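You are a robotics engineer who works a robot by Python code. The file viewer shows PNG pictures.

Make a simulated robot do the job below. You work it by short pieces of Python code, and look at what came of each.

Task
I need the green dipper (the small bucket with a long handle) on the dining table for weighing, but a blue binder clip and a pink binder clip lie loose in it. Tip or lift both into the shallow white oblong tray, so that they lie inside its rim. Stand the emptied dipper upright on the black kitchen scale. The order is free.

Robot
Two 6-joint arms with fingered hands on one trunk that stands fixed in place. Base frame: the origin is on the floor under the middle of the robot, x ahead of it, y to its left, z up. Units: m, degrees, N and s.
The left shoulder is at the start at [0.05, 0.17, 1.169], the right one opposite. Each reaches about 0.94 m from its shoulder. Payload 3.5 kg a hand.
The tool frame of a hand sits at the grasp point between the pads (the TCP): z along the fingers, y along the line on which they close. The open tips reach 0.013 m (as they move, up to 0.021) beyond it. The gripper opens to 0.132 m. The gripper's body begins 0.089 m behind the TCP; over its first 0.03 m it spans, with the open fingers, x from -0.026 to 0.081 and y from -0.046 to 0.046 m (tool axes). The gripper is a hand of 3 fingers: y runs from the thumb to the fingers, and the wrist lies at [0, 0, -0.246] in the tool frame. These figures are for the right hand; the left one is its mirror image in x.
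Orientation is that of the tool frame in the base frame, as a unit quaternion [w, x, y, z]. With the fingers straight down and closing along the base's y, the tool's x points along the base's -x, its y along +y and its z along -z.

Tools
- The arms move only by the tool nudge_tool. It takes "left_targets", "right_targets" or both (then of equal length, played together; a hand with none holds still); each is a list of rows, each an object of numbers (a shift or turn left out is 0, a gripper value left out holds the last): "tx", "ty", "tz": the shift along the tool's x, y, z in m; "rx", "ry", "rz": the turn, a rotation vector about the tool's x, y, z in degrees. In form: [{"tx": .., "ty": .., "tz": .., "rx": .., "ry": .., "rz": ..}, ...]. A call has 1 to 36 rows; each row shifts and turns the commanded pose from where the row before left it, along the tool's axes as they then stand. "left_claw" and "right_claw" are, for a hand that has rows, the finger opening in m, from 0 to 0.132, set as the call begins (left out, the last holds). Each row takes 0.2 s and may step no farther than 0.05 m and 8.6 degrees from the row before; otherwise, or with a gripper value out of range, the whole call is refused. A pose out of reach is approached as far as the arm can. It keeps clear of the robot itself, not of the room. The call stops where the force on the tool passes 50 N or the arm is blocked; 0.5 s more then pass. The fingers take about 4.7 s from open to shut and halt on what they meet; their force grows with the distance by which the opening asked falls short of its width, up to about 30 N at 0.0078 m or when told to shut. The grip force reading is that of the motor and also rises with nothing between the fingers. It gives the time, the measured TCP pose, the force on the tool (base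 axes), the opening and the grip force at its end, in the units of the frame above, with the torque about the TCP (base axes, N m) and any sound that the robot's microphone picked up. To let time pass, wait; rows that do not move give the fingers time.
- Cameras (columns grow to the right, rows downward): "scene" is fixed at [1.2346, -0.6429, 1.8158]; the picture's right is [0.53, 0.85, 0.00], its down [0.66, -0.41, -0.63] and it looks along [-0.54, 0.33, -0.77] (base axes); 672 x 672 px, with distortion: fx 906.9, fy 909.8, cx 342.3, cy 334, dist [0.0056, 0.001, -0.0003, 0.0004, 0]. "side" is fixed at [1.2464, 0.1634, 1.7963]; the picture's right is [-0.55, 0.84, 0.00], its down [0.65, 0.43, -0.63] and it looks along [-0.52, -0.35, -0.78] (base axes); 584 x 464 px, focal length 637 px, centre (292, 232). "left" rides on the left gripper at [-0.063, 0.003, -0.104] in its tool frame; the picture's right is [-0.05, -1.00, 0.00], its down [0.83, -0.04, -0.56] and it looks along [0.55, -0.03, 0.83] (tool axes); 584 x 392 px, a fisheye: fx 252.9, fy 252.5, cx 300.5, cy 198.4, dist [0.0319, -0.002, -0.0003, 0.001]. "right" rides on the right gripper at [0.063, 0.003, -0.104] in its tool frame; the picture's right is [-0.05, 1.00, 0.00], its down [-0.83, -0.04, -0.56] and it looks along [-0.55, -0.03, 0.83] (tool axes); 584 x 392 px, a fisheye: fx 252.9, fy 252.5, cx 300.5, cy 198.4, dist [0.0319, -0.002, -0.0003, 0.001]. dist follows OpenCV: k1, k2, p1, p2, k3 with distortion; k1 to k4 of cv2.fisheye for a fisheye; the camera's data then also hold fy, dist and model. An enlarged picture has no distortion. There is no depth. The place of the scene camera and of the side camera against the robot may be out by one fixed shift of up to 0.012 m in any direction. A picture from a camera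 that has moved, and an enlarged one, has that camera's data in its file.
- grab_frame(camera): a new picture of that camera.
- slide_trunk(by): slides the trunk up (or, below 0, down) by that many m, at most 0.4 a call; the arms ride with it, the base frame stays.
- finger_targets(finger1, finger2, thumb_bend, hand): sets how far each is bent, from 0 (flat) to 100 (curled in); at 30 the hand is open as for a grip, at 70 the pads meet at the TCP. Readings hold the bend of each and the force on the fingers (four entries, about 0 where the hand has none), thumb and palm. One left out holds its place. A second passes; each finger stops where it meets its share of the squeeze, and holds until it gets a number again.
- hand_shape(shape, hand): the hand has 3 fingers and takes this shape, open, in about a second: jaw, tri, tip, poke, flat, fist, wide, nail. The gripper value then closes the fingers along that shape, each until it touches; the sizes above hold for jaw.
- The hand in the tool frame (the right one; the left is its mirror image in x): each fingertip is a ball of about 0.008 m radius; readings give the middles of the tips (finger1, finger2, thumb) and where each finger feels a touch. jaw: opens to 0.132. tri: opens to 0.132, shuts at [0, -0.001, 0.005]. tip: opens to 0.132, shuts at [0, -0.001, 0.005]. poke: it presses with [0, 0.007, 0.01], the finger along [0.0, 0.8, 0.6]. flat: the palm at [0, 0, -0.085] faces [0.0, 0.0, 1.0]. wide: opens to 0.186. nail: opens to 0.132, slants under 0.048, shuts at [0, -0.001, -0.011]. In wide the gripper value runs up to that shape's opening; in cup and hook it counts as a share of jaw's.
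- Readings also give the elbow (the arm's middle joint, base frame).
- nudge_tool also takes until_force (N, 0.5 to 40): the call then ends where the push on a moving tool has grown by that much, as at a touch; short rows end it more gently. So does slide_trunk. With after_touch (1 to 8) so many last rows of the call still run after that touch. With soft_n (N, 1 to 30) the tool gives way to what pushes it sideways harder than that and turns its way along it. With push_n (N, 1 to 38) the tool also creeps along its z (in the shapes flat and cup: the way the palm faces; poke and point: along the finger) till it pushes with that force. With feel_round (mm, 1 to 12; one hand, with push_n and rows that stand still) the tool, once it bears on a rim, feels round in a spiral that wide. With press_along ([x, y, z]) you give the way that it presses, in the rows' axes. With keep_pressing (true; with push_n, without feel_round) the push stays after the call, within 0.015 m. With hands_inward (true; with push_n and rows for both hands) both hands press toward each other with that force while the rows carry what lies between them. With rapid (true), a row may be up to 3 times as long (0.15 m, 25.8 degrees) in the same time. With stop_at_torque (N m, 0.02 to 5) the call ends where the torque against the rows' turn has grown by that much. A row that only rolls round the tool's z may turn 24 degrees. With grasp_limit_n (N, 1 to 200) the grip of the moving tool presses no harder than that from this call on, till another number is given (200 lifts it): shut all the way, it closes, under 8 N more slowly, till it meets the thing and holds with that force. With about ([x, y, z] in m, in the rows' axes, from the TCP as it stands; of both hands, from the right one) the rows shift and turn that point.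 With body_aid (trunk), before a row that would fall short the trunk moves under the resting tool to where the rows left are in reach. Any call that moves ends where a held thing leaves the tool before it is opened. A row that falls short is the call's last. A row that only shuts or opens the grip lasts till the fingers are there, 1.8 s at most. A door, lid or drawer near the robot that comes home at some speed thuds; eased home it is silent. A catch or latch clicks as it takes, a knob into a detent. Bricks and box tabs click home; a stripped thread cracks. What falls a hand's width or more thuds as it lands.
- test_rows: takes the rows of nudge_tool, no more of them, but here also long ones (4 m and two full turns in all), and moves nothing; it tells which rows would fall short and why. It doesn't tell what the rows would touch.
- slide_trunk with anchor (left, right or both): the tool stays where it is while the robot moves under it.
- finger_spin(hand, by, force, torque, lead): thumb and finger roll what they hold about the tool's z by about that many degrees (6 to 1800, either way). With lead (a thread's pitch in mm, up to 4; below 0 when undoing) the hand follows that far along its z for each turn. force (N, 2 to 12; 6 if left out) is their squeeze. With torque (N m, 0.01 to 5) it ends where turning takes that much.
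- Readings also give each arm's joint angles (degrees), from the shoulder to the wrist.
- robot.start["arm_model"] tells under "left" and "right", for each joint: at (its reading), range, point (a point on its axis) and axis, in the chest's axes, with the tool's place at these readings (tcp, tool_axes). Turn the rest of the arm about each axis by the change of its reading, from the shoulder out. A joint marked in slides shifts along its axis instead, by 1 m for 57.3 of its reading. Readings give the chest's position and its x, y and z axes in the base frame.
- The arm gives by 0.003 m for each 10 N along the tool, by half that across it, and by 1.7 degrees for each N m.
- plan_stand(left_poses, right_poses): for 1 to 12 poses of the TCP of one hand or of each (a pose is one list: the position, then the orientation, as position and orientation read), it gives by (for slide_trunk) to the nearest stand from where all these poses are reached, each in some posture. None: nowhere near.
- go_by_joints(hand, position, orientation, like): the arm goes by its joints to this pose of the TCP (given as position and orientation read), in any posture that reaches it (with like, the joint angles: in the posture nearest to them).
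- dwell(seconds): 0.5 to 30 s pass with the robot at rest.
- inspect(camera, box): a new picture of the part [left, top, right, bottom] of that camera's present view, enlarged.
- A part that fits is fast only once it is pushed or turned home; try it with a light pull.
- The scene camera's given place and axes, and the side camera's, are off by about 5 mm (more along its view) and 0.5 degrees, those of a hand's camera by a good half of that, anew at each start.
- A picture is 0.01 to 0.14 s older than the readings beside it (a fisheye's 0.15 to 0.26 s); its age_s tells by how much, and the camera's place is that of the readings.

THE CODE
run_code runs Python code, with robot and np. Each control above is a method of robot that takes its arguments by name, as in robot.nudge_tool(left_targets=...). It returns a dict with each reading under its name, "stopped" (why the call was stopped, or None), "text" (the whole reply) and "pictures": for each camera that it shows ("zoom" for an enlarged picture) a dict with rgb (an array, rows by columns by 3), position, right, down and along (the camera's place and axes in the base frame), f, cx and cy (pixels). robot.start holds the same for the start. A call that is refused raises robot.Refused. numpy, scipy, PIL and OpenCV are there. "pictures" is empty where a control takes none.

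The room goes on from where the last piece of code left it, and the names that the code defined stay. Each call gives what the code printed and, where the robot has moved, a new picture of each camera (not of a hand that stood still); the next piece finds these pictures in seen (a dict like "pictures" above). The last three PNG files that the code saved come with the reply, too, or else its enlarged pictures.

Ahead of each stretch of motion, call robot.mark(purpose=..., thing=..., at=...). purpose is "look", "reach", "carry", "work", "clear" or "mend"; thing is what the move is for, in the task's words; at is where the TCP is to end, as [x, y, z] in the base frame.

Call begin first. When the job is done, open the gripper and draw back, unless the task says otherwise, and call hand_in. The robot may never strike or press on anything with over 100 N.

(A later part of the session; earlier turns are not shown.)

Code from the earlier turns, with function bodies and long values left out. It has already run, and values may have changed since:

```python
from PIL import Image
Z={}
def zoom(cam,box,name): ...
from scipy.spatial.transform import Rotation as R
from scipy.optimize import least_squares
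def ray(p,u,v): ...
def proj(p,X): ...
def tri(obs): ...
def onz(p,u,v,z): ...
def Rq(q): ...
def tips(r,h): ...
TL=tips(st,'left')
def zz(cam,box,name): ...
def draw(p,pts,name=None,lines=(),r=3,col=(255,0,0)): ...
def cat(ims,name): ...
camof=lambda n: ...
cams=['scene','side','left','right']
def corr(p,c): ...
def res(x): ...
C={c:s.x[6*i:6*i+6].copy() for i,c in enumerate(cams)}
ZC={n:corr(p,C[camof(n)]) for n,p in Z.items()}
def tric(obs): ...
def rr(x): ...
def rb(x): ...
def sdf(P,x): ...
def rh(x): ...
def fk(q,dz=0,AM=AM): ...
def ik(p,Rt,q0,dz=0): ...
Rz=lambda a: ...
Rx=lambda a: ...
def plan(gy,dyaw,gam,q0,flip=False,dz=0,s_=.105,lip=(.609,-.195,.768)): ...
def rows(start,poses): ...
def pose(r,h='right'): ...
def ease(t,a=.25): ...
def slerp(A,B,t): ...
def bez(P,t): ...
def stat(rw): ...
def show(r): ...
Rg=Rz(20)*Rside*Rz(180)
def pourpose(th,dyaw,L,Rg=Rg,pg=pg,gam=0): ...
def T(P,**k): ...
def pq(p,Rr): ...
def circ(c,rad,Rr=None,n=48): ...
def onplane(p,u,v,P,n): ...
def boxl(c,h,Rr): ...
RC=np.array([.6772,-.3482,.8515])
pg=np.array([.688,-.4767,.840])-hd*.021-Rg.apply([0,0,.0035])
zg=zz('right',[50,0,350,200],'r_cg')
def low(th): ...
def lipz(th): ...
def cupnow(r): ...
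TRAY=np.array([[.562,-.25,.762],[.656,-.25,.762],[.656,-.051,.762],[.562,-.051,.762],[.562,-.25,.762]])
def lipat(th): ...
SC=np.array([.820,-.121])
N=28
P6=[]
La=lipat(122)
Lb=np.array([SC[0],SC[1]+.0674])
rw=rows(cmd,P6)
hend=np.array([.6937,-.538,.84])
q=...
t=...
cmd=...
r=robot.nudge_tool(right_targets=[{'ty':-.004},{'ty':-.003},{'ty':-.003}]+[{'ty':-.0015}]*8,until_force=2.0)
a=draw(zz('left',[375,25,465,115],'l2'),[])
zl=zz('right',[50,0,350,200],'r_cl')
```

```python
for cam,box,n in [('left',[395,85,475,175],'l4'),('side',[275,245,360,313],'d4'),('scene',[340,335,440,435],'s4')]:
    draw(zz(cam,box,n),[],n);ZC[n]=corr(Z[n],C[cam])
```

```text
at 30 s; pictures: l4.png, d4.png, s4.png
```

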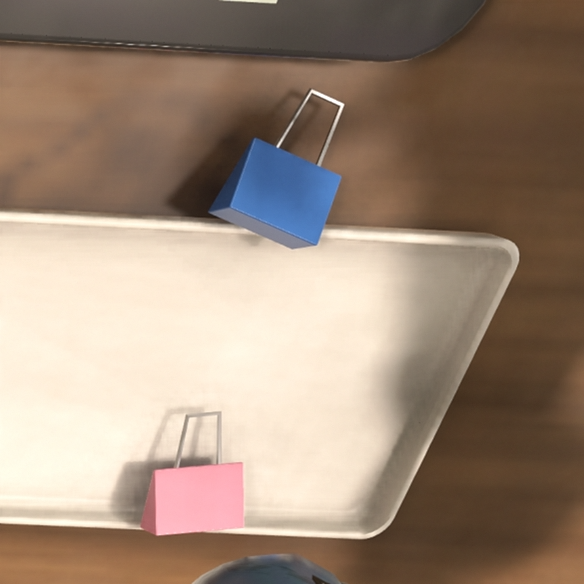

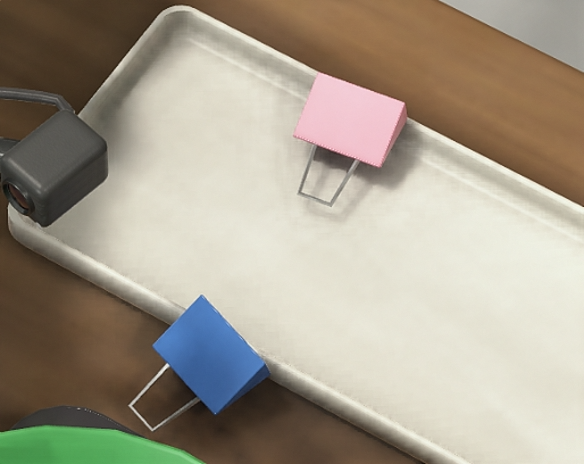

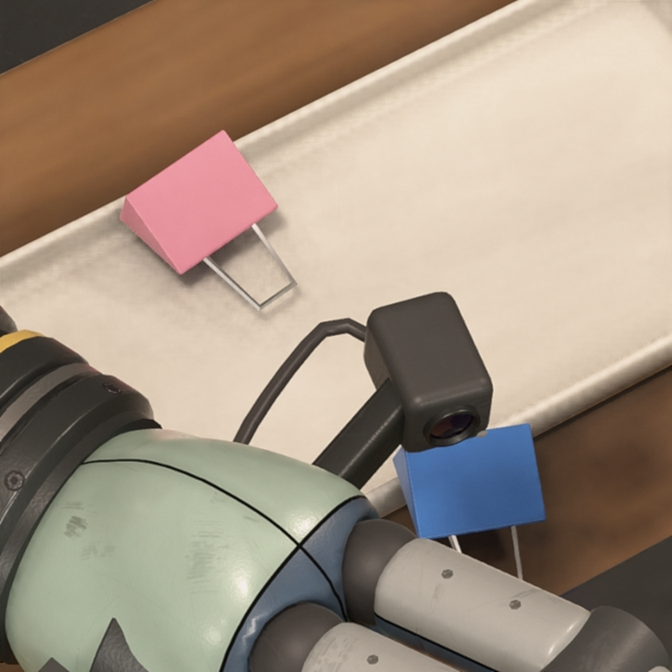

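```python
B={'back top R':[('l4',317,245),('d4',202,295)],
'back top L':[('l4',229,207),('d4',266,364),('s4',529,424)],
'back bot L':[('l4',209,211),('d4',269,376)],
'back bot R':[('l4',291,249),('s4',393,458)],
'front R':[('l4',341,177),('d4',153,343),('s4',419,537)],
'front L':[('l4',256,138),('d4',215,413),('s4',545,519)],
'wire R':[('l4',344,104),('d4',130,405)],'wire L':[('l4',312,91),('d4',152,430)]}
K={'back top R':[('l4',244,527),('d4',318,73),('s4',126,198)],
'back top L':[('l4',157,535),('d4',404,102),('s4',224,130)],
'back bot L':[('l4',141,527),('d4',407,118)],
'front R':[('l4',243,462),('d4',294,135),('s4',179,274)],
'front L':[('l4',155,470),('d4',381,166),('s4',277,206)],
'wire R':[('l4',221,412),('d4',299,194),('s4',260,307)],'wire L':[('l4',187,415),('d4',332,205),('s4',296,283)]}
Bp={};Kp={}
for D,O in((B,Bp),(K,Kp)):
    for k in D:O[k],e=tric(D[k]);print(k,O[k],e)
    for a in('back top','front'):
        v=O[a+' L']-O[a+' R'];print(a,v,np.linalg.norm(v),np.degrees(np.arctan2(-v[0],v[1])))
print('tray corners',tric([('l4',514,240),('d4',7,222)]),tric([('l4',381,535),('d4',175,7)]))
```

```text
back top R [ 0.6535 -0.1828  0.7702] [0.0001, 0.0001]
back top L [ 0.6624 -0.1551  0.7695] [0.0006, 0.0007, 0.0003]
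back bot L [ 0.6582 -0.1572  0.7559] [0.0002, 0.0002]
back bot R [ 0.6505 -0.1808  0.7625] [0.0001, 0.0001]
front R [ 0.6701 -0.1877  0.7622] [0.0005, 0.0007, 0.0003]
front L [ 0.6786 -0.1616  0.7594] [0.0005, 0.0007, 0.0004]
wire R [ 0.687  -0.1853  0.754 ] [0.0001, 0.0001]
wire L [ 0.6895 -0.1763  0.7521] [0.0001, 0.0001]
back top [ 0.0089  0.0277 -0.0007] 0.029089651068126363 -17.913428143399866
front [ 0.0085  0.0261 -0.0028] 0.027588930557605165 -18.01232994159228
back top R [ 0.5683 -0.1953  0.771 ] [0.0007, 0.0008, 0.0003]
back top L [ 0.5648 -0.1678  0.7725] [0.0008, 0.0008, 0.0003]
back bot L [ 0.5603 -0.1696  0.7583] [0.0003, 0.0003]
front R [ 0.5859 -0.1927  0.7617] [0.0004, 0.0005, 0.0002]
front L [ 0.5823 -0.1651  0.7629] [0.0004, 0.0005, 0.0002]
wire R [ 0.6008 -0.1815  0.7586] [0.0005, 0.0008, 0.0003]
wire L [ 0.5993 -0.1713  0.7586] [0.0005, 0.0006, 0.0002]
back top [-0.0035  0.0274  0.0015] 0.0276857099810631 7.303798994359322
front [-0.0036  0.0276  0.0012] 0.027837799274119678 7.367232735513425
tray corners (array([ 0.6546, -0.249 ,  0.7555]), [0.0001, 0.0001]) (array([ 0.5618, -0.2499,  0.7578]), [0.0008, 0.0008])
at 30 s; pictures: none, as the robot has not moved
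```

```python
p,Rr=pose(r);cmd=(np.array([cmd[0][0],cmd[0][1],p[2]]),Rg)
pe=cmd[0]-Rg.apply([0,0,.07])+[0,0,.008]
robot.mark(purpose='clear',thing='green dipper',at=[float(x) for x in pe])
r=robot.nudge_tool(right_targets=[{}],right_claw=.036);print(r['right_width'],r['right_position'],r['stopped'])
N=7
P7=[(bez([cmd[0],cmd[0]-Rg.apply([0,0,.04]),pe],float(ease(i/N,.35))),Rg) for i in range(1,N+1)]
if r['right_width']>.028:
    r=robot.nudge_tool(right_targets=rows(cmd,P7),right_claw=.07);cmd=P7[-1];print(r['right_width'],r['right_position'],r['stopped'])
    robot.mark(purpose='mend',thing='blue binder clip',at=[.6625,-.171,.773])
    r=robot.hand_shape(shape='tip',hand='right');show(r)
    print(pose(r)[0]-cmd[0])
```

```text
0.0379 [0.8275, -0.2293, 0.856] None
0.0686 [0.7607, -0.2538, 0.863] None
{'stopped': None, 't': 33.9, 'right_position': [0.7607, -0.254, 0.8631], 'right_orientation': [0.404, 0.405, 0.581, 0.58], 'right_contact_force': [0.1, -0.7, 1.0], 'right_ft_torque': [0.0, -0.01, 0.0], 'right_width': 0.1307, 'right_grip_force': 0.1, 'right_shape': 'tip', 'right_bend': [31.0, 31.0, 32.0], 'right_finger forces': [0.1, 0.0, 0.0, 0.0, 0.0, 0.0], 'right_fingertips': [[0.0121, 0.0736, 0.0051], [-0.0118, 0.0726, 0.0062], [-0.0003, -0.0725, 0.0055]], 'right_joint angles': [19.5, 66.9, 0.0, 7.6, 115.1, -45.0, -123.6], 'right_elbow': [0.4402, -0.3108, 0.9044], 'chest position': [0.0007, -0.0007, 1.0795]}
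['t: 33.9']
[ 0.0008 -0.0003 -0.0013]
at 34 s; pictures: scene, right, side
```

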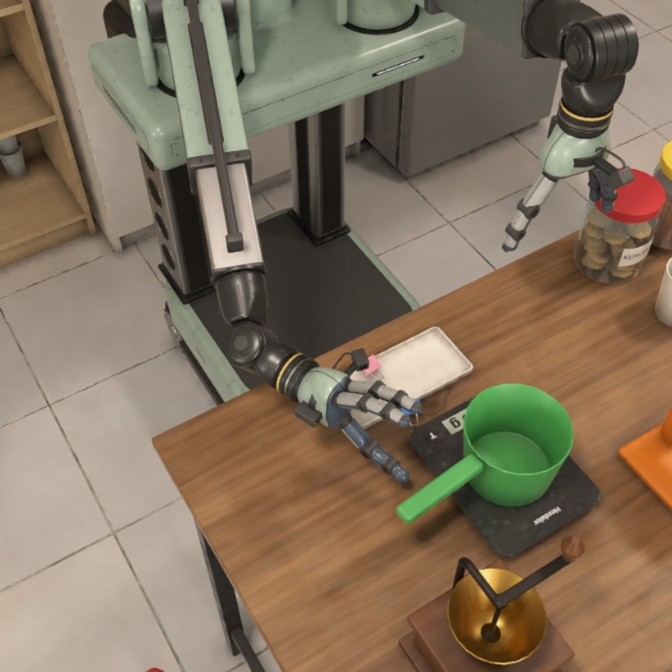

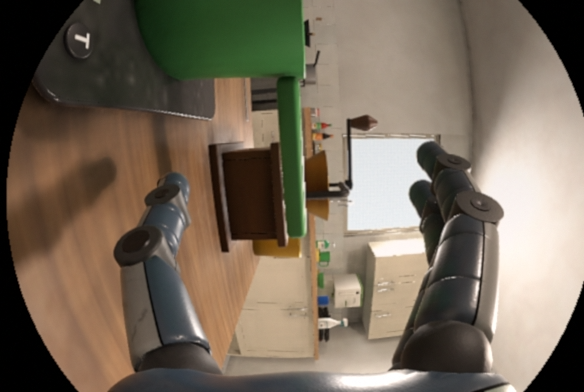

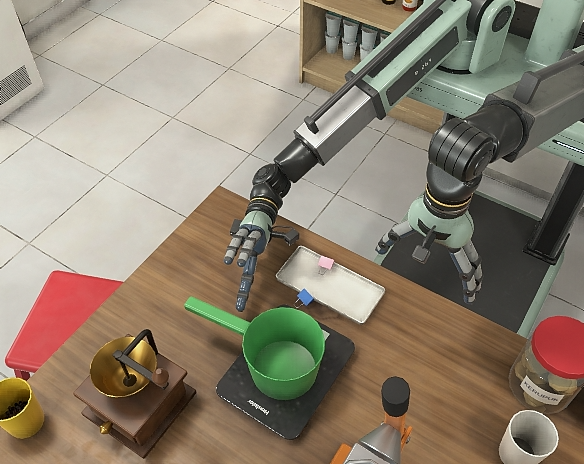

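```python
Rdown=Rq([0,0,1,0]);Rb=Rz(-18)*Rdown
pb=np.array([.6625,-.171,.803]);N=20
P8=[(bez([cmd[0],cmd[0]+[-.05,0,.02],pb+[0,-.005,.06],pb],float(ease(i/N))),slerp(cmd[1],Rb,ease(i/(N-2)))) for i in range(1,N+1)]
rw=rows(cmd,P8);stat(rw);q=r['right_joint angles'];ok=True
for i,(p,Rr) in enumerate(P8):
    w=max(.045,.131-.025*.2*i)/2+.018
    H=p+Rr.apply([[x,y,z] for x in(-.028,.028) for y,z in((w,.013),(-w,.013),(max(w,.06),-.04),(-max(w,.06),-.04))]+[[x,y,-.089] for x in(-.05,.081) for y in(-.046,.046)])
    q=ik(p,Rr,q,-.088);dc=np.linalg.norm(H[:,:2]-[.822,-.1226],axis=1).min()-.0674
    print(p,q.round(0),H[:,2].min().round(3),dc.round(3));ok&=dc>.015 and H[:,2].min()>.775
t=robot.test_rows(right_targets=rows(cmd,P8+[(pb-[0,0,.035],Rb),(np.array([.61,-.12,.765]),Rb),(np.array([.571,-.181,.77]),Rz(7.3)*Rdown)]))['text'];print(t,ok)
if ok and t.startswith('every row'):
    r=robot.nudge_tool(right_targets=rw,right_claw=.044);show(r);cmd=P8[-1]
    print(pose(r)[0]-cmd[0],tips(r,'right'))
```

```text
20 max step 0.011555259635179276 7.487363482269054
[ 0.7589 -0.2537  0.8648] [  19.   67.    0.    7.  114.  -44. -123.] 0.781 0.049
[ 0.7559 -0.2536  0.8659] [  20.   68.    0.    7.  110.  -44. -120.] 0.784 0.047
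[ 0.7509 -0.2529  0.8676] [  20.   70.    0.    7.  102.  -44. -115.] 0.787 0.045
[ 0.744  -0.2512  0.8694] [  21.   72.    0.    7.   92.  -45. -109.] 0.79 0.042
[ 0.7353 -0.2479  0.871 ] [  21.   75.    0.    6.   80.  -46. -101.] 0.794 0.04
[ 0.7259 -0.2429  0.8717] [ 21.  78.   0.   6.  68. -49. -94.] 0.798 0.039
[ 0.7168 -0.2368  0.8713] [ 20.  81.   0.   6.  58. -52. -89.] 0.802 0.039
[ 0.7082 -0.2298  0.8698] [ 19.  83.   0.   6.  49. -56. -84.] 0.806 0.041
[ 0.7    -0.2222  0.8673] [ 17.  85.   0.   6.  41. -60. -80.] 0.809 0.035
[ 0.6925 -0.2142  0.8637] [ 15.  87.   0.   7.  33. -65. -77.] 0.812 0.032
[ 0.6856 -0.2062  0.859 ] [ 12.  89.   0.   7.  27. -69. -75.] 0.813 0.031
[ 0.6794 -0.1984  0.8533] [ 10.  89.   0.   8.  20. -73. -74.] 0.815 0.033
[ 0.6741 -0.1911  0.8465] [  7.  90.   0.   9.  14. -78. -73.] 0.815 0.036
[ 0.6697 -0.1845  0.8387] [  5.  90.   0.   9.   9. -82. -72.] 0.814 0.041
[ 0.6662 -0.1789  0.8298] [  3.  89.   0.  10.   5. -85. -72.] 0.81 0.04
[ 0.6641 -0.1749  0.8209] [  1.  89.   0.  11.   2. -87. -72.] 0.805 0.036
[ 0.663  -0.1727  0.8134] [  0.  88.   0.  11.   1. -88. -72.] 0.8 0.033
[ 0.6626 -0.1716  0.8077] [  0.  88.   0.  11.   0. -88. -72.] 0.795 0.032
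[ 0.6625 -0.1711  0.8042] [  0.  87.   0.  11.   0. -87. -72.] 0.791 0.032
[ 0.6625 -0.171   0.803 ] [  0.  87.   0.  11.   0. -87. -72.] 0.79 0.032
every row is in reach
right fingertips at the last pose, as now bent (base frame): [[0.551, -0.11, 0.763], [0.575, -0.107, 0.762], [0.581, -0.254, 0.764]] True
{'stopped': None, 't': 38.5, 'right_position': [0.6639, -0.1687, 0.8016], 'right_orientation': [0.001, 0.156, 0.988, -0.001], 'right_contact_force': [-0.8, -0.4, 0.0], 'right_ft_torque': [0.03, -0.01, -0.02], 'right_width': 0.045, 'right_grip_force': 0.1, 'right_shape': 'tip', 'right_bend': [57.0, 57.0, 56.0], 'right_finger forces': [0.1, 0.0, 0.0, 0.1, 0.0, 0.0], 'right_fingertips': [[0.0127, 0.0296, 0.0054], [-0.0115, 0.0292, 0.0046], [-0.0005, -0.031, 0.0045]], 'right_joint angles': [-0.1, 87.0, 0.0, 11.1, -0.2, -86.9, -71.9], 'right_elbow': [0.5649, -0.1686, 1.053], "right joints allow a turn about the tool's z of": [240.0, -100.0], 'chest position': [0.0008, -0.0005, 1.0795]}
['t: 38.5']
[ 0.0014  0.0023 -0.0014] [[ 0.6609 -0.1366  0.7961]
 [ 0.6838 -0.1445  0.797 ]
 [ 0.6548 -0.1984  0.7972]]
at 38 s; pictures: scene, right, side
```

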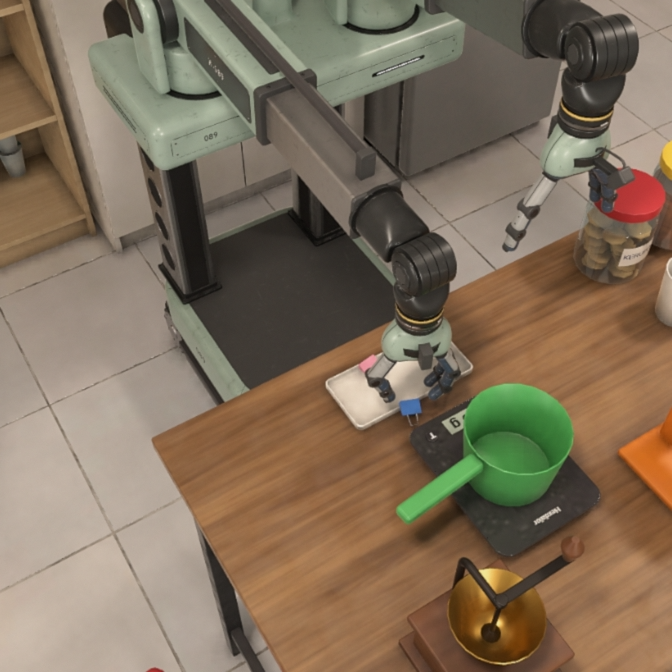

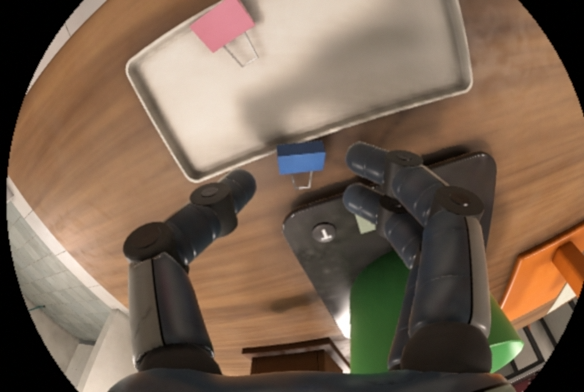

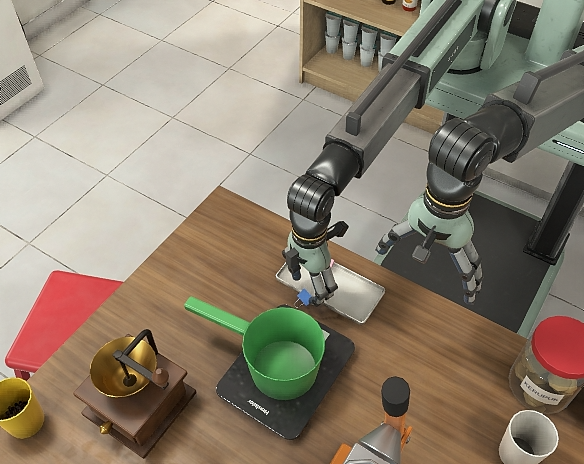

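```python
tp=tips(r,'right')
def ball(p,c,rad=.008):
    d=c-p['position'];d/=np.linalg.norm(d);return circ(c,rad,R.align_vectors([d],[[0,0,1]])[0])
TRAY[:,2]=.759
z=zz('right',[205,105,405,240],'r5');ZC['r5']=z;draw(z,np.array(list(Bp.values())),'r5',lines=[ball(z,c) for c in tp],r=2)
z=zz('right',[170,0,290,90],'r6');ZC['r6']=z;draw(z,np.array(list(Kp.values())),'r6',r=2)
z=corr(zz('left',[385,75,485,175],'l5'),C['left']);ZC['l5']=z;a=draw(z,np.array(list(Bp.values())),lines=[ball(z,c) for c in tp],r=2)
z=corr(zz('scene',[355,335,465,445],'s5'),C['scene']);ZC['s5']=z;b=draw(z,np.array(list(Bp.values())),lines=[ball(z,c) for c in tp],r=2)
cat([a,b],'c5')
```

```text
at 38 s; pictures: r5.png, r6.png, c5.png
```

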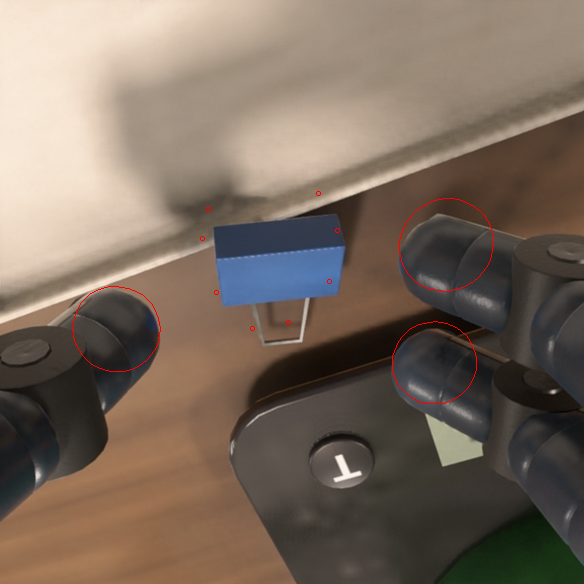

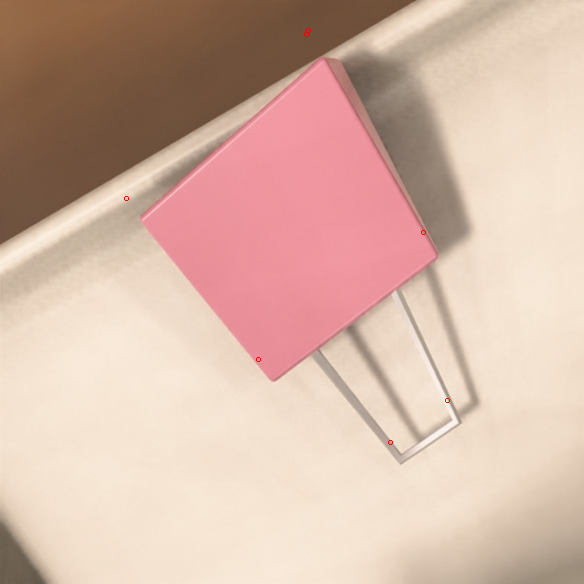

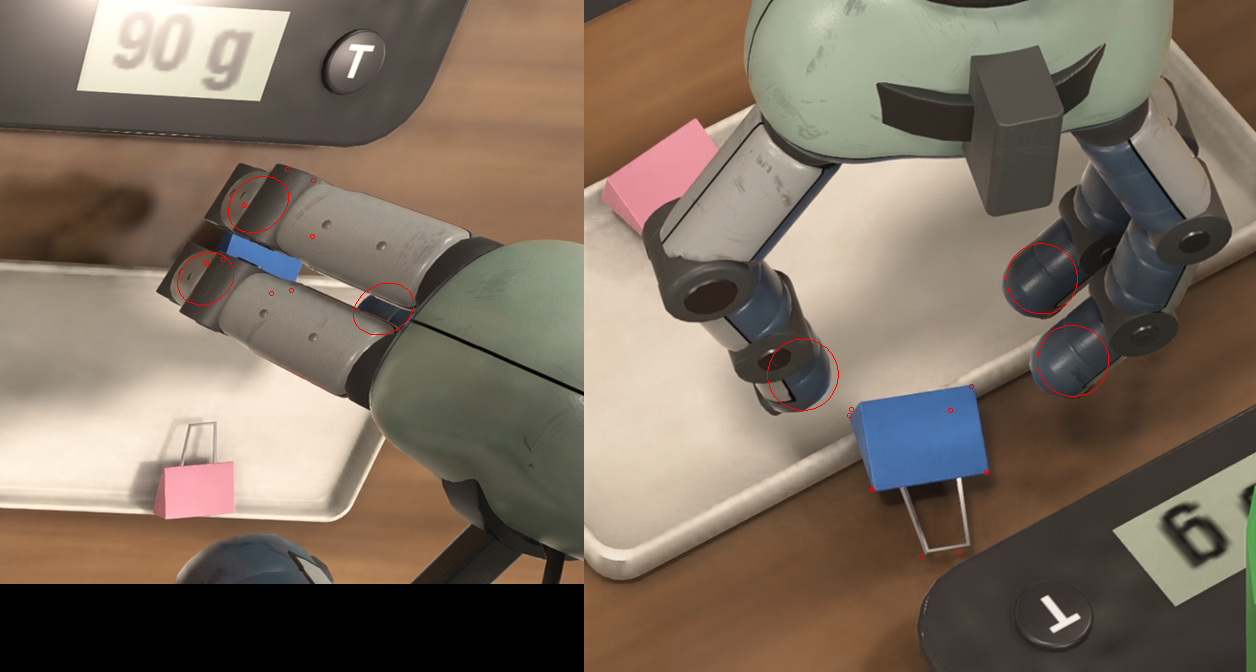

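```python
B2={k:list(v) for k,v in B.items()};K2={k:list(v) for k,v in K.items()}
for k,o in {'back top R':[('r5',218,259),('s5',277,402)],'back top L':[('r5',345,247),('s5',388,385)],'back bot L':[('r5',338,214)],'back bot R':[('r5',214,228),('s5',267,414)],
 'front R':[('r5',224,306),('s5',288,490)],'front L':[('r5',339,295),('s5',403,473)],'wire R':[('r5',263,344),('s5',342,553)],'wire L':[('r5',302,341),('s5',385,547)]}.items():B2[k]+=o
for k,o in {'back top R':(141,217),'back top L':(325,58),'back bot L':(340,60),'front R':(274,381),'front L':(437,257),'wire R':(401,461),'wire L':(459,422)}.items():K2[k].append(('r6',)+o)
kn=[('r5',117,333,tp[2]),('r5',446,257,tp[0]),('r5',435,371,tp[1]),('s5',213,374,tp[2]),('s5',455,281,tp[0]),('s5',484,361,tp[1])]
obs=[('B',k,v) for k,v in B2.items()]+[('K',k,v) for k,v in K2.items()]
def res2(x):
    Cc={c:x[6*i:6*i+6].copy() for i,c in enumerate(cams)};sh=x[24:27];X=x[27:].reshape(-1,3);rr=list(sh/.003)
    for c in cams:
        rr+=list(Cc[c][:3]/(.002 if c=='right' else .001))+list(Cc[c][3:]/np.radians(.3 if c=='right' else .05))
        if c!='right':Cc[c][:3]+=sh
    def e(n,u,v,P,w):
        o,d=ray(corr(ZC[n],Cc[{'s':'scene','d':'side','l':'left','r':'right'}[n[0]]]),u,v);return list(np.cross(P-o,d)/w)
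    for n,u,v,P in kn:rr+=e(n,u,v,P,.0006)
    for (_,k,vv),P in zip(obs,X):
        for n,u,v in vv:rr+=e(n,u,v,P,.0003 if n[0]=='r' else .0005)
    return np.array(rr)
s=least_squares(res2,np.concatenate([np.zeros(27)]+[(Bp if a=='B' else Kp)[k] for a,k,_ in obs]));print(s.cost,len(s.fun),s.x[24:27],s.x[:24].reshape(4,6))
C2={c:s.x[6*i:6*i+6].copy() for i,c in enumerate(cams)}
for c in cams[:3]:C2[c][:3]+=s.x[24:27]
Bq={};Kq={}
for (a,k,_),P in zip(obs,s.x[27:].reshape(-1,3)):(Bq if a=='B' else Kq)[k]=P;print(a,k,P)
CR5=(C2['right'].copy(),pose(r)[1])
p5=corr(ZC['r5'],C2['right']);ps=corr(ZC['s5'],C2['scene']);pl4=corr(ZC['l4'],C2['left'])
for zz_ in(.757,.759,.761,.763):
    print(zz_,[onz(p5,u,v,zz_)[:2] for u,v in[(100,277),(450,160)]],[onz(ps,u,v,zz_)[:2] for u,v in[(150,498),(410,367)]],[onz(pl4,u,v,zz_)[:2] for u,v in[(400,234),(150,220)]])
```

```text
11.485391626976055 228 [0.0013 0.0006 0.0011] [[-0.0001  0.0001 -0.      0.0001  0.      0.0001]
 [-0.0002  0.0003  0.0001  0.0002  0.0003 -0.0001]
 [ 0.0005 -0.0003  0.     -0.0001 -0.0002 -0.    ]
 [-0.001   0.0003 -0.0007 -0.0027  0.003   0.0017]]
B back top R [ 0.6559 -0.1805  0.7744]
B back top L [ 0.6641 -0.1545  0.7714]
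B back bot L [ 0.6608 -0.1545  0.7608]
B back bot R [ 0.6524 -0.1805  0.7649]
B front R [ 0.6716 -0.1869  0.7638]
B front L [ 0.6801 -0.1607  0.761 ]
B wire R [ 0.6889 -0.1837  0.757 ]
B wire L [ 0.692  -0.1741  0.7562]
K back top R [ 0.5696 -0.1944  0.7723]
K back top L [ 0.5663 -0.1669  0.774 ]
K back bot L [ 0.5641 -0.1668  0.7639]
K front R [ 0.5875 -0.1917  0.7634]
K front L [ 0.584  -0.1644  0.7646]
K wire R [ 0.6022 -0.1808  0.76  ]
K wire L [ 0.6008 -0.1706  0.7602]
0.757 [array([ 0.6568, -0.2138]), array([ 0.6592, -0.1277])] [array([ 0.653 , -0.2127]), array([ 0.6544, -0.1406])] [array([ 0.6566, -0.2145]), array([ 0.6566, -0.141 ])]
0.759 [array([ 0.6561, -0.2129]), array([ 0.6585, -0.1279])] [array([ 0.6541, -0.2135]), array([ 0.6555, -0.1415])] [array([ 0.657 , -0.2131]), array([ 0.657, -0.14 ])]
0.761 [array([ 0.6554, -0.212 ]), array([ 0.6577, -0.1282])] [array([ 0.6552, -0.2143]), array([ 0.6566, -0.1425])] [array([ 0.6574, -0.2117]), array([ 0.6574, -0.139 ])]
0.763 [array([ 0.6547, -0.2111]), array([ 0.657 , -0.1284])] [array([ 0.6563, -0.2151]), array([ 0.6577, -0.1434])] [array([ 0.6577, -0.2103]), array([ 0.6578, -0.138 ])]
at 38 s; pictures: none, as the robot has not moved
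```

```python
TH=np.array([-.0005,-.0218,.0045]);F2=np.array([-.0115,.0203,.0046]);F1=np.array([.0127,.0203,.0054]);MID=(TH+F2)/2
def pinch(Q,up,back,pitch):
    ax=(Q['back top L']-Q['back top R']+Q['front L']-Q['front R']);ax/=np.linalg.norm(ax)
    cL=(Q['back top L']+Q['back bot L']+Q['front L']-[0,0,.0008])/3
    f=Q['front L']-Q['back top L'];f[2]=0;f/=np.linalg.norm(f)
    c=cL-ax*.01375+[0,0,up]-f*back
    v=Rdown.apply(F2-TH);yaw=np.degrees(np.arctan2(ax[1],ax[0])-np.arctan2(v[1],v[0]))
    R1=Rz(yaw)*Rdown;R2=R.align_vectors([ax],[R1.apply(F2-TH)])[0]*R1
    R3=R.from_rotvec(ax*np.radians(pitch))*R2
    return c-R3.apply(MID),R3,c,ax
pB,RB,cB,axB=pinch(Bq,.0028,.001,5);print(pB,RB.apply([0,0,1]),cB,axB,pB+RB.apply([TH,F2,F1]))
robot.mark(purpose='mend',thing='blue binder clip',at=[float(x) for x in pB])
def goto(p,Rr,N,mid=None,**k):
    global cmd,r
    pts_=[cmd[0]]+(mid or [])+[p]
    P=[(bez(pts_,float(ease(i/N,.35))),slerp(cmd[1],Rr,ease(i/N,.35))) for i in range(1,N+1)]
    r=robot.nudge_tool(right_targets=rows(cmd,P),**k);cmd=P[-1]
    pm,Rm=pose(r);print('stopped',r['stopped'],'err',pm-p,(Rm*Rr.inv()).as_rotvec(degrees=True),'F',r['right_contact_force'],r['right_finger forces'],r['right_width'])
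    return r
goto(pB+[-.001,-.001,.008],RB,6);print(tips(r,'right'))
def look():
    tp=tips(r,'right')
    draw(zz('right',[225,115,385,235],'r7'),[],'r7')
    a=draw(zz('side',[270,240,370,320],'d7'),[]);b=draw(zz('scene',[345,325,465,445],'s7'),[]);cat([a,b],'c7')
look()
```

```text
[ 0.6579 -0.1678  0.7735] [-0.1142 -0.0714 -0.9909] [ 0.6632 -0.1692  0.7684] [ 0.3016  0.9476 -0.1054] [[ 0.6567 -0.1898  0.7707]
 [ 0.6698 -0.1486  0.7661]
 [ 0.6457 -0.1472  0.768 ]]
stopped None err [ 0.0006  0.0003 -0.0011] [ 0.0466 -0.1319  0.0682] F [-0.6, 0.3, -0.6] [0.0, 0.1, 0.0, 0.0, 0.1, 0.1] 0.045
[[ 0.6458 -0.1386  0.7741]
 [ 0.6699 -0.1404  0.7724]
 [ 0.6559 -0.1997  0.7783]]
at 40 s; pictures: scene, right, side, r7.png, c7.png
```

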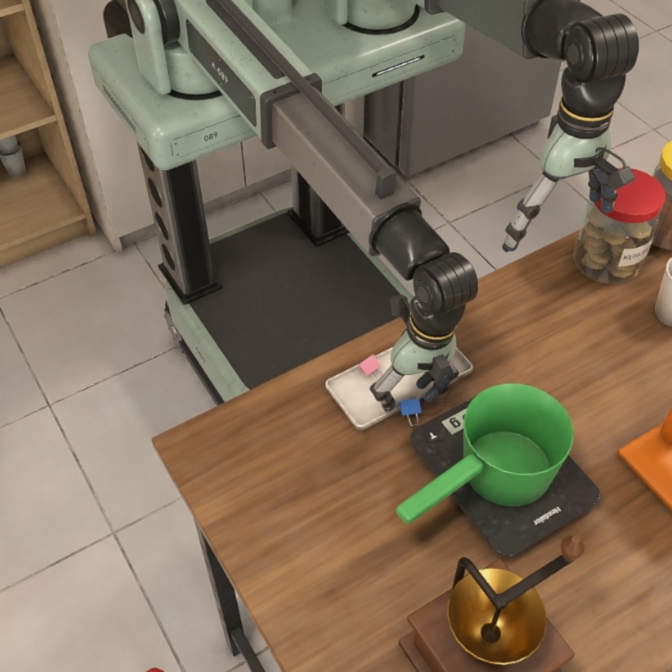

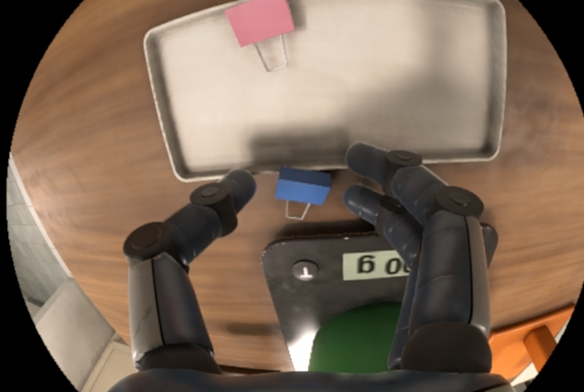

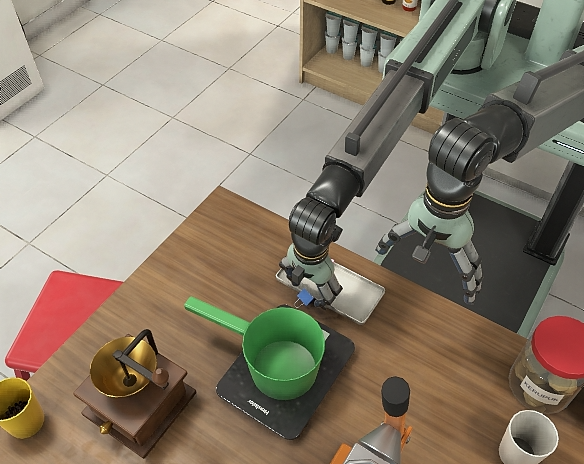

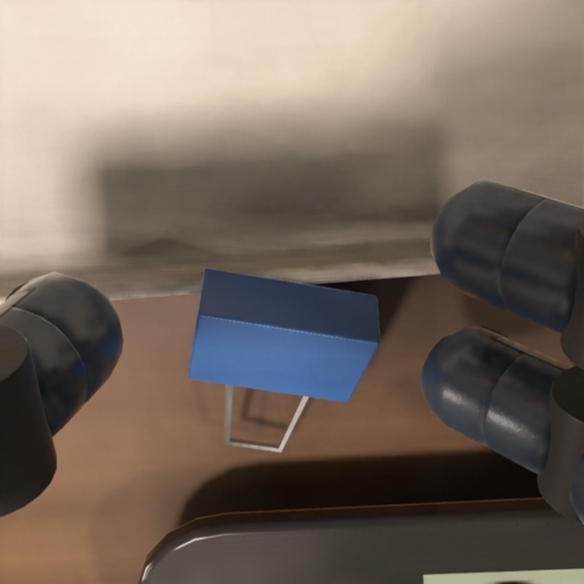

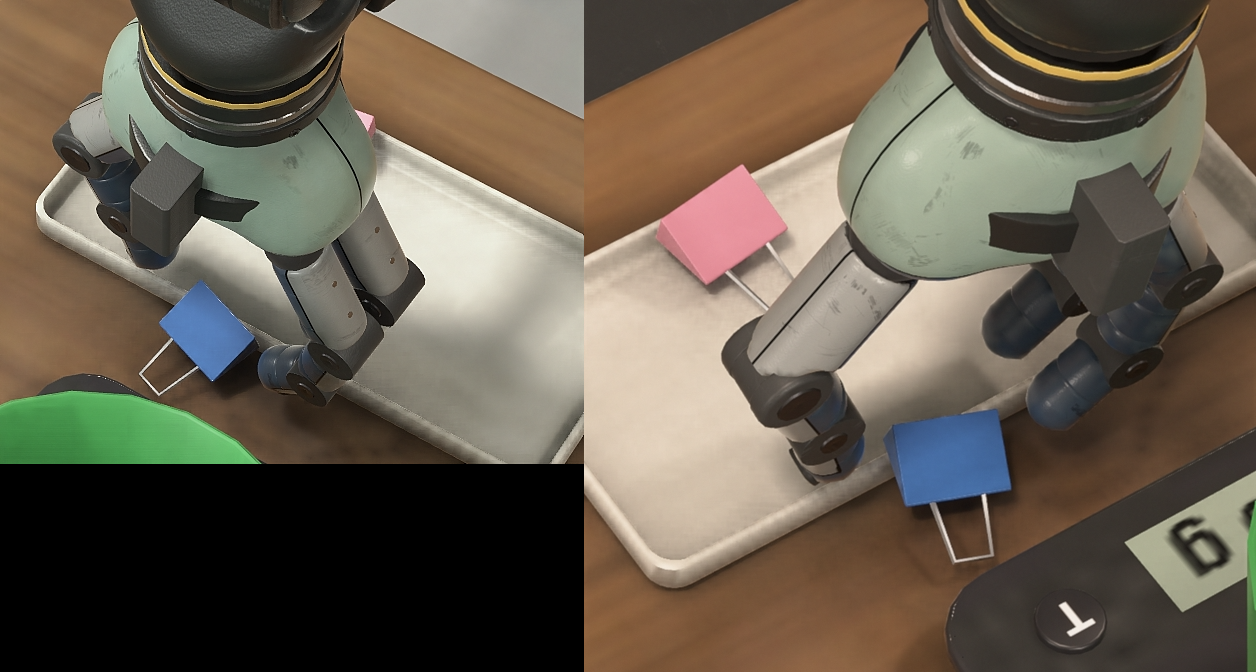

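```python
def rcal(z):
    D=pose(r)[1]*CR5[1].inv();return corr(z,np.r_[D.apply(CR5[0][:3]),D.apply(CR5[0][3:])])
z=rcal(Z['r7']);tp=tips(r,'right');pm,Rm=pose(r)
draw(z,np.r_[np.array(list(Bq.values())),[cB+axB*.01375,cB-axB*.01375]],'r7',lines=[ball(z,c) for c in tp],r=2)
za=corr(corr(Z['d7'],C['side']),C2['side']);zb=corr(corr(Z['s7'],C['scene']),C2['scene'])
cat([draw(q_,np.array(list(Bq.values())),lines=[ball(q_,c) for c in tp],r=2) for q_ in(za,zb)],'c7')
```

```text
at 40 s; pictures: r7.png, c7.png
```

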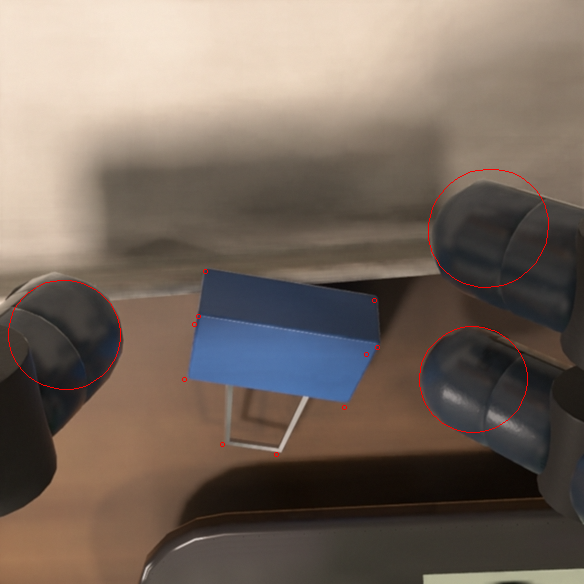

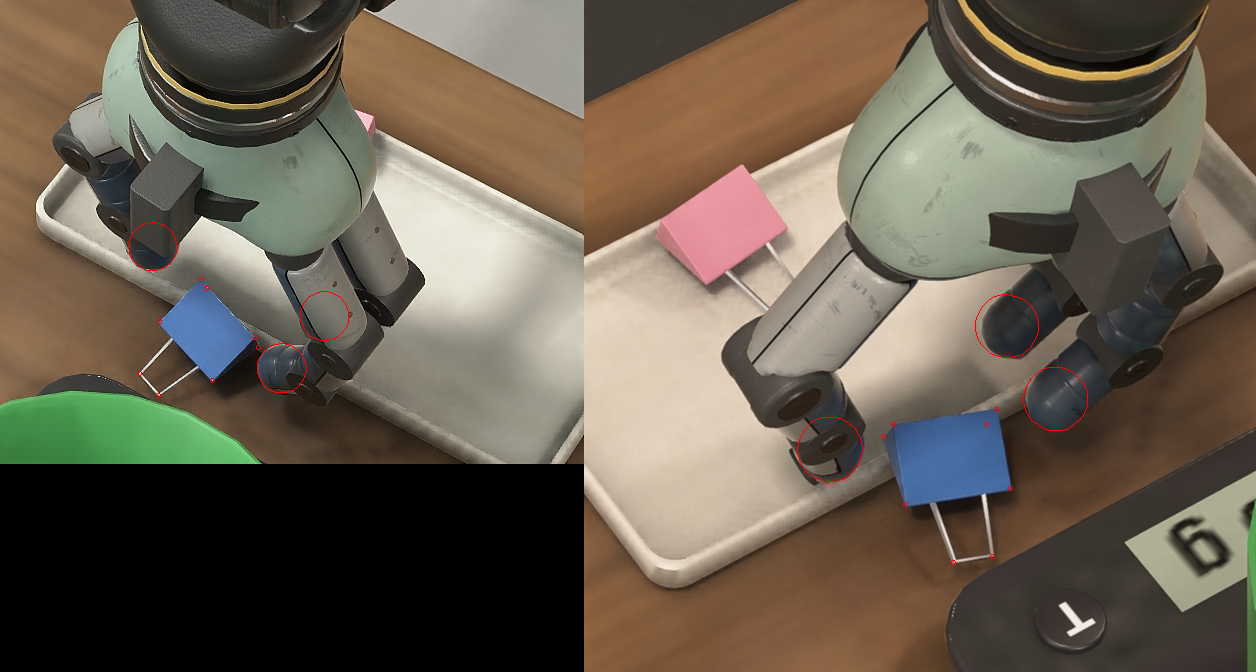

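```python
goto(cmd[0]+[.0004,.001,-.007],RB,3);print(tips(r,'right'))
if max(r['right_finger forces'])<.6:
    r=robot.nudge_tool(right_targets=[{},{}],right_claw=.016,grasp_limit_n=6);show(r);print(tips(r,'right'))
look()
```

```text
stopped None err [ 0.0006 -0.0005 -0.0001] [ 0.0499 -0.0176  0.0639] F [-0.3, -0.4, -0.2] [0.1, 0.0, 0.0, 0.0, 0.0, 0.0] 0.045
[[ 0.6462 -0.1384  0.7682]
 [ 0.6703 -0.1402  0.7663]
 [ 0.6563 -0.1995  0.7723]]
{'stopped': None, 't': 42.3, 'right_position': [0.6581, -0.1682, 0.7749], 'right_orientation': [-0.055, 0.028, 0.997, -0.037], 'right_contact_force': [0.3, -0.9, 2.4], 'right_mean force': [0.0, -0.34, 1.84], 'right_ft_torque': [-0.03, -0.01, -0.01], 'right_width': 0.0235, 'right_grip_force': 6.0, 'right_shape': 'tip', 'right_bend': [66.0, 63.0, 62.0], 'right_finger forces': [0.6, 3.6, 0.1, 0.0, 5.0, 0.0], 'right_fingertips': [[0.0119, 0.0151, 0.0042], [-0.0122, 0.0187, 0.0054], [-0.0004, -0.0206, 0.0027]], 'right_touch': [[0.0048, 0.0133, 0.0065], [-0.01, 0.0135, 0.0058], [-0.002, -0.016, 0.0059]], 'right_joint angles': [-1.8, 84.5, 0.0, 12.6, -3.8, -91.1, -84.7], 'right_elbow': [0.584, -0.1525, 1.0296], "right joints allow a turn about the tool's z of": [250.0, -80.0], 'chest position': [0.0007, -0.0004, 1.0795]}
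['t: 42.3']
[[ 0.6466 -0.1527  0.7709]
 [ 0.6706 -0.1507  0.7668]
 [ 0.6571 -0.1889  0.7738]]
at 42 s; pictures: scene, right, side, r7.png, c7.png
```

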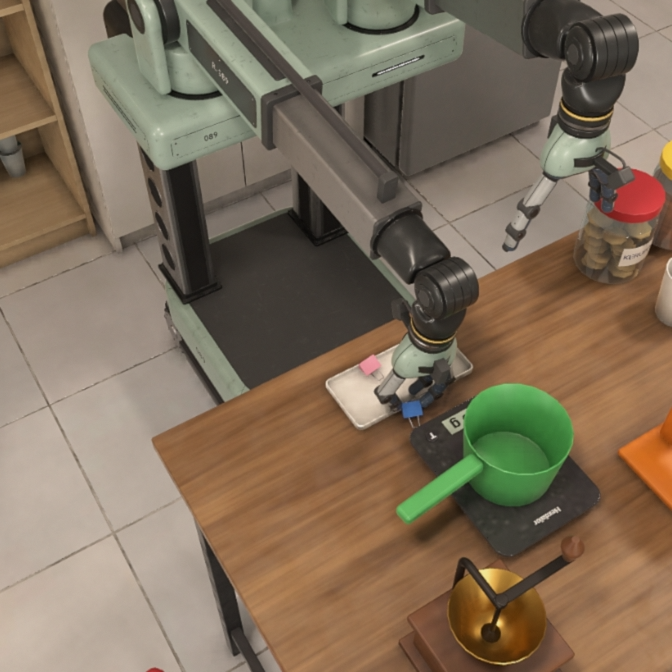

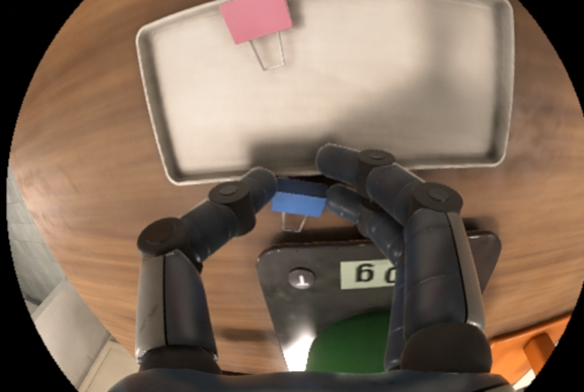

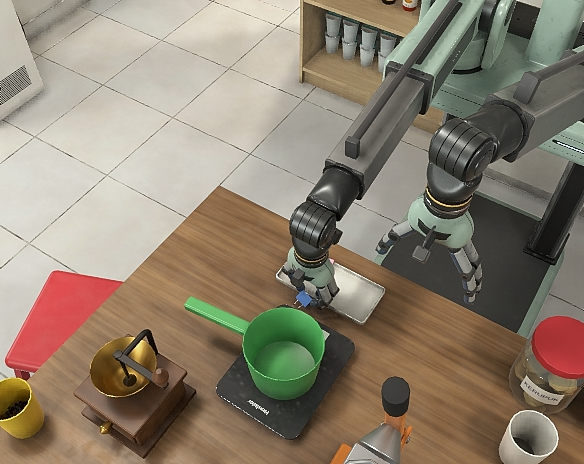

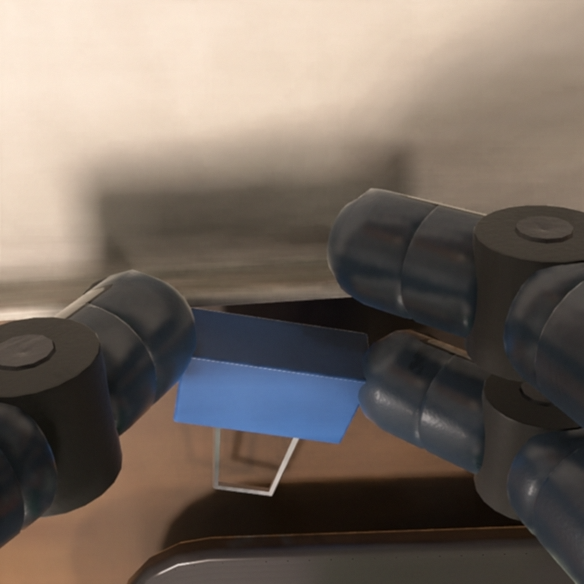

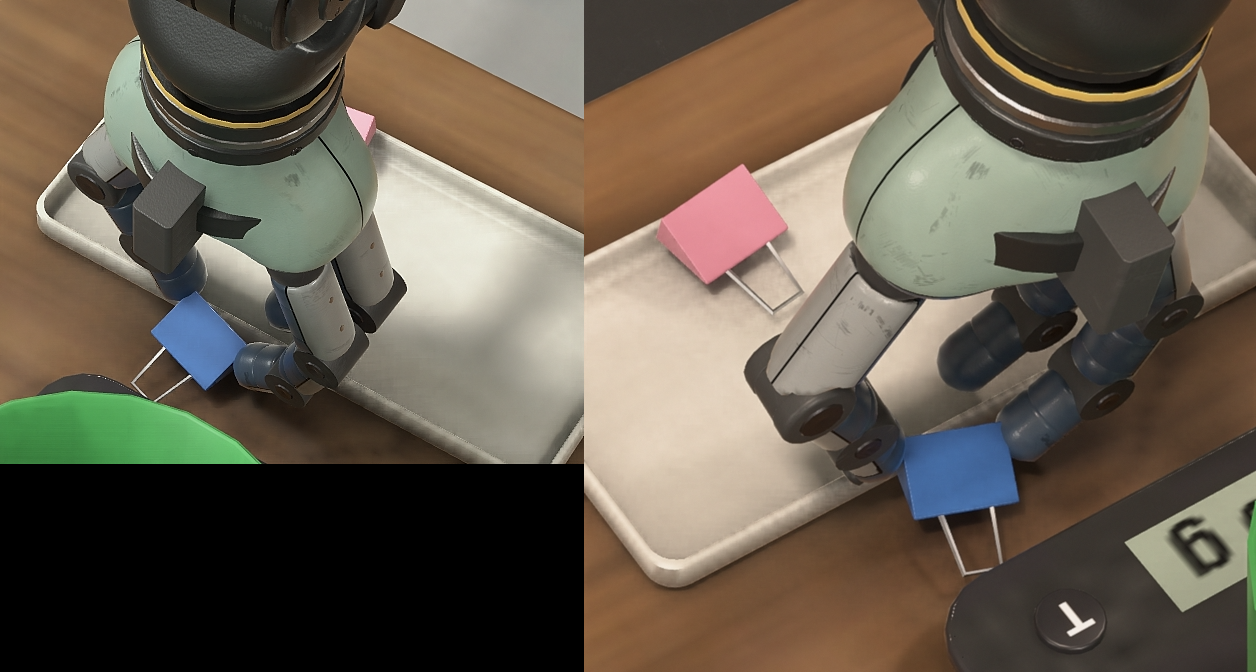

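```python
g=robot.grab_frame(camera='right');print(g['text'])
z=rcal(Z['r7']);za=corr(corr(Z['d7'],C['side']),C2['side']);zb=corr(corr(Z['s7'],C['scene']),C2['scene'])
Bn={}
for k,o in {'back top R':[(z,186,357),(za,194,292),(zb,321,437)],'back top L':[(z,368,380),(za,246,346),(zb,417,422)],'back bot L':[(z,368,333),(za,248,355)],'front R':[(z,174,421),(za,151,332),(zb,331,520)],'front L':[(z,340,444),(za,205,390),(zb,435,502)],'wire R':[(z,216,488),(za,133,384),(zb,380,575)],'wire L':[(z,272,494),(zb,418,568)]}.items():
    Bn[k],e=tri(o);print(k,Bn[k],e,Bn[k]-Bq[k])
pm,Rm=pose(r);print(pm+Rm.apply(r['right_touch']))
```

```text
taken
back top R [ 0.66   -0.1804  0.7731] [0.0008, 0.0006, 0.0008] [ 0.0041  0.0001 -0.0013]
back top L [ 0.667  -0.1554  0.7695] [0.0003, 0.0006, 0.0004] [ 0.0029 -0.0009 -0.0019]
back bot L [ 0.664  -0.1558  0.7591] [0.0008, 0.0008] [ 0.0032 -0.0013 -0.0017]
front R [ 0.6761 -0.1873  0.7627] [0.0002, 0.0001, 0.0003] [ 0.0045 -0.0004 -0.0011]
front L [ 0.6838 -0.1609  0.7597] [0.0002, 0.0003, 0.0003] [ 0.0037 -0.0002 -0.0013]
wire R [ 0.6933 -0.1835  0.7569] [0.0001, 0.0002, 0.0001] [ 0.0044  0.0002 -0.0001]
wire L [ 0.6959 -0.1739  0.7557] [0.0, 0.0] [ 0.0039  0.0002 -0.0005]
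[[ 0.6533 -0.1551  0.768 ]
 [ 0.6681 -0.1558  0.767 ]
 [ 0.6586 -0.1847  0.7701]]
at 42 s; pictures: none, as the robot has not moved
```

```python
robot.mark(purpose='mend',thing='blue binder clip',at=[.592,-.115,.775])
goto(cmd[0]+[-.003,0,.020],RB,5);show(r);look()
```

```text
stopped None err [ 0.0018  0.0003 -0.0009] [ 0.0466 -0.1319  0.0682] F [0.1, -0.8, 1.5] [0.6, 3.8, 0.0, 0.0, 3.9, 0.0] 0.024
{'stopped': None, 't': 43.8, 'right_position': [0.6561, -0.1675, 0.7936], 'right_orientation': [-0.055, 0.028, 0.997, -0.037], 'right_contact_force': [0.1, -0.8, 1.5], 'right_ft_torque': [0.02, -0.04, -0.02], 'right_width': 0.024, 'right_grip_force': 5.7, 'right_shape': 'tip', 'right_bend': [66.0, 63.0, 62.0], 'right_finger forces': [0.6, 3.8, 0.0, 0.0, 3.9, 0.0], 'right_fingertips': [[0.0119, 0.0151, 0.0042], [-0.0122, 0.0187, 0.0054], [-0.0001, -0.0204, 0.0026]], 'right_touch': [[0.0049, 0.0141, 0.0048], [-0.0101, 0.0126, 0.0047], [-0.0021, -0.0126, 0.0031]], 'right_joint angles': [-1.7, 86.2, 0.0, 12.3, -3.8, -92.8, -84.9], 'right_elbow': [0.5833, -0.1532, 1.0429], "right joints allow a turn about the tool's z of": [250.0, -80.0], 'chest position': [0.0008, -0.0004, 1.0795]}
['t: 43.8']
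at 44 s; pictures: scene, right, side, r7.png, c7.png
```

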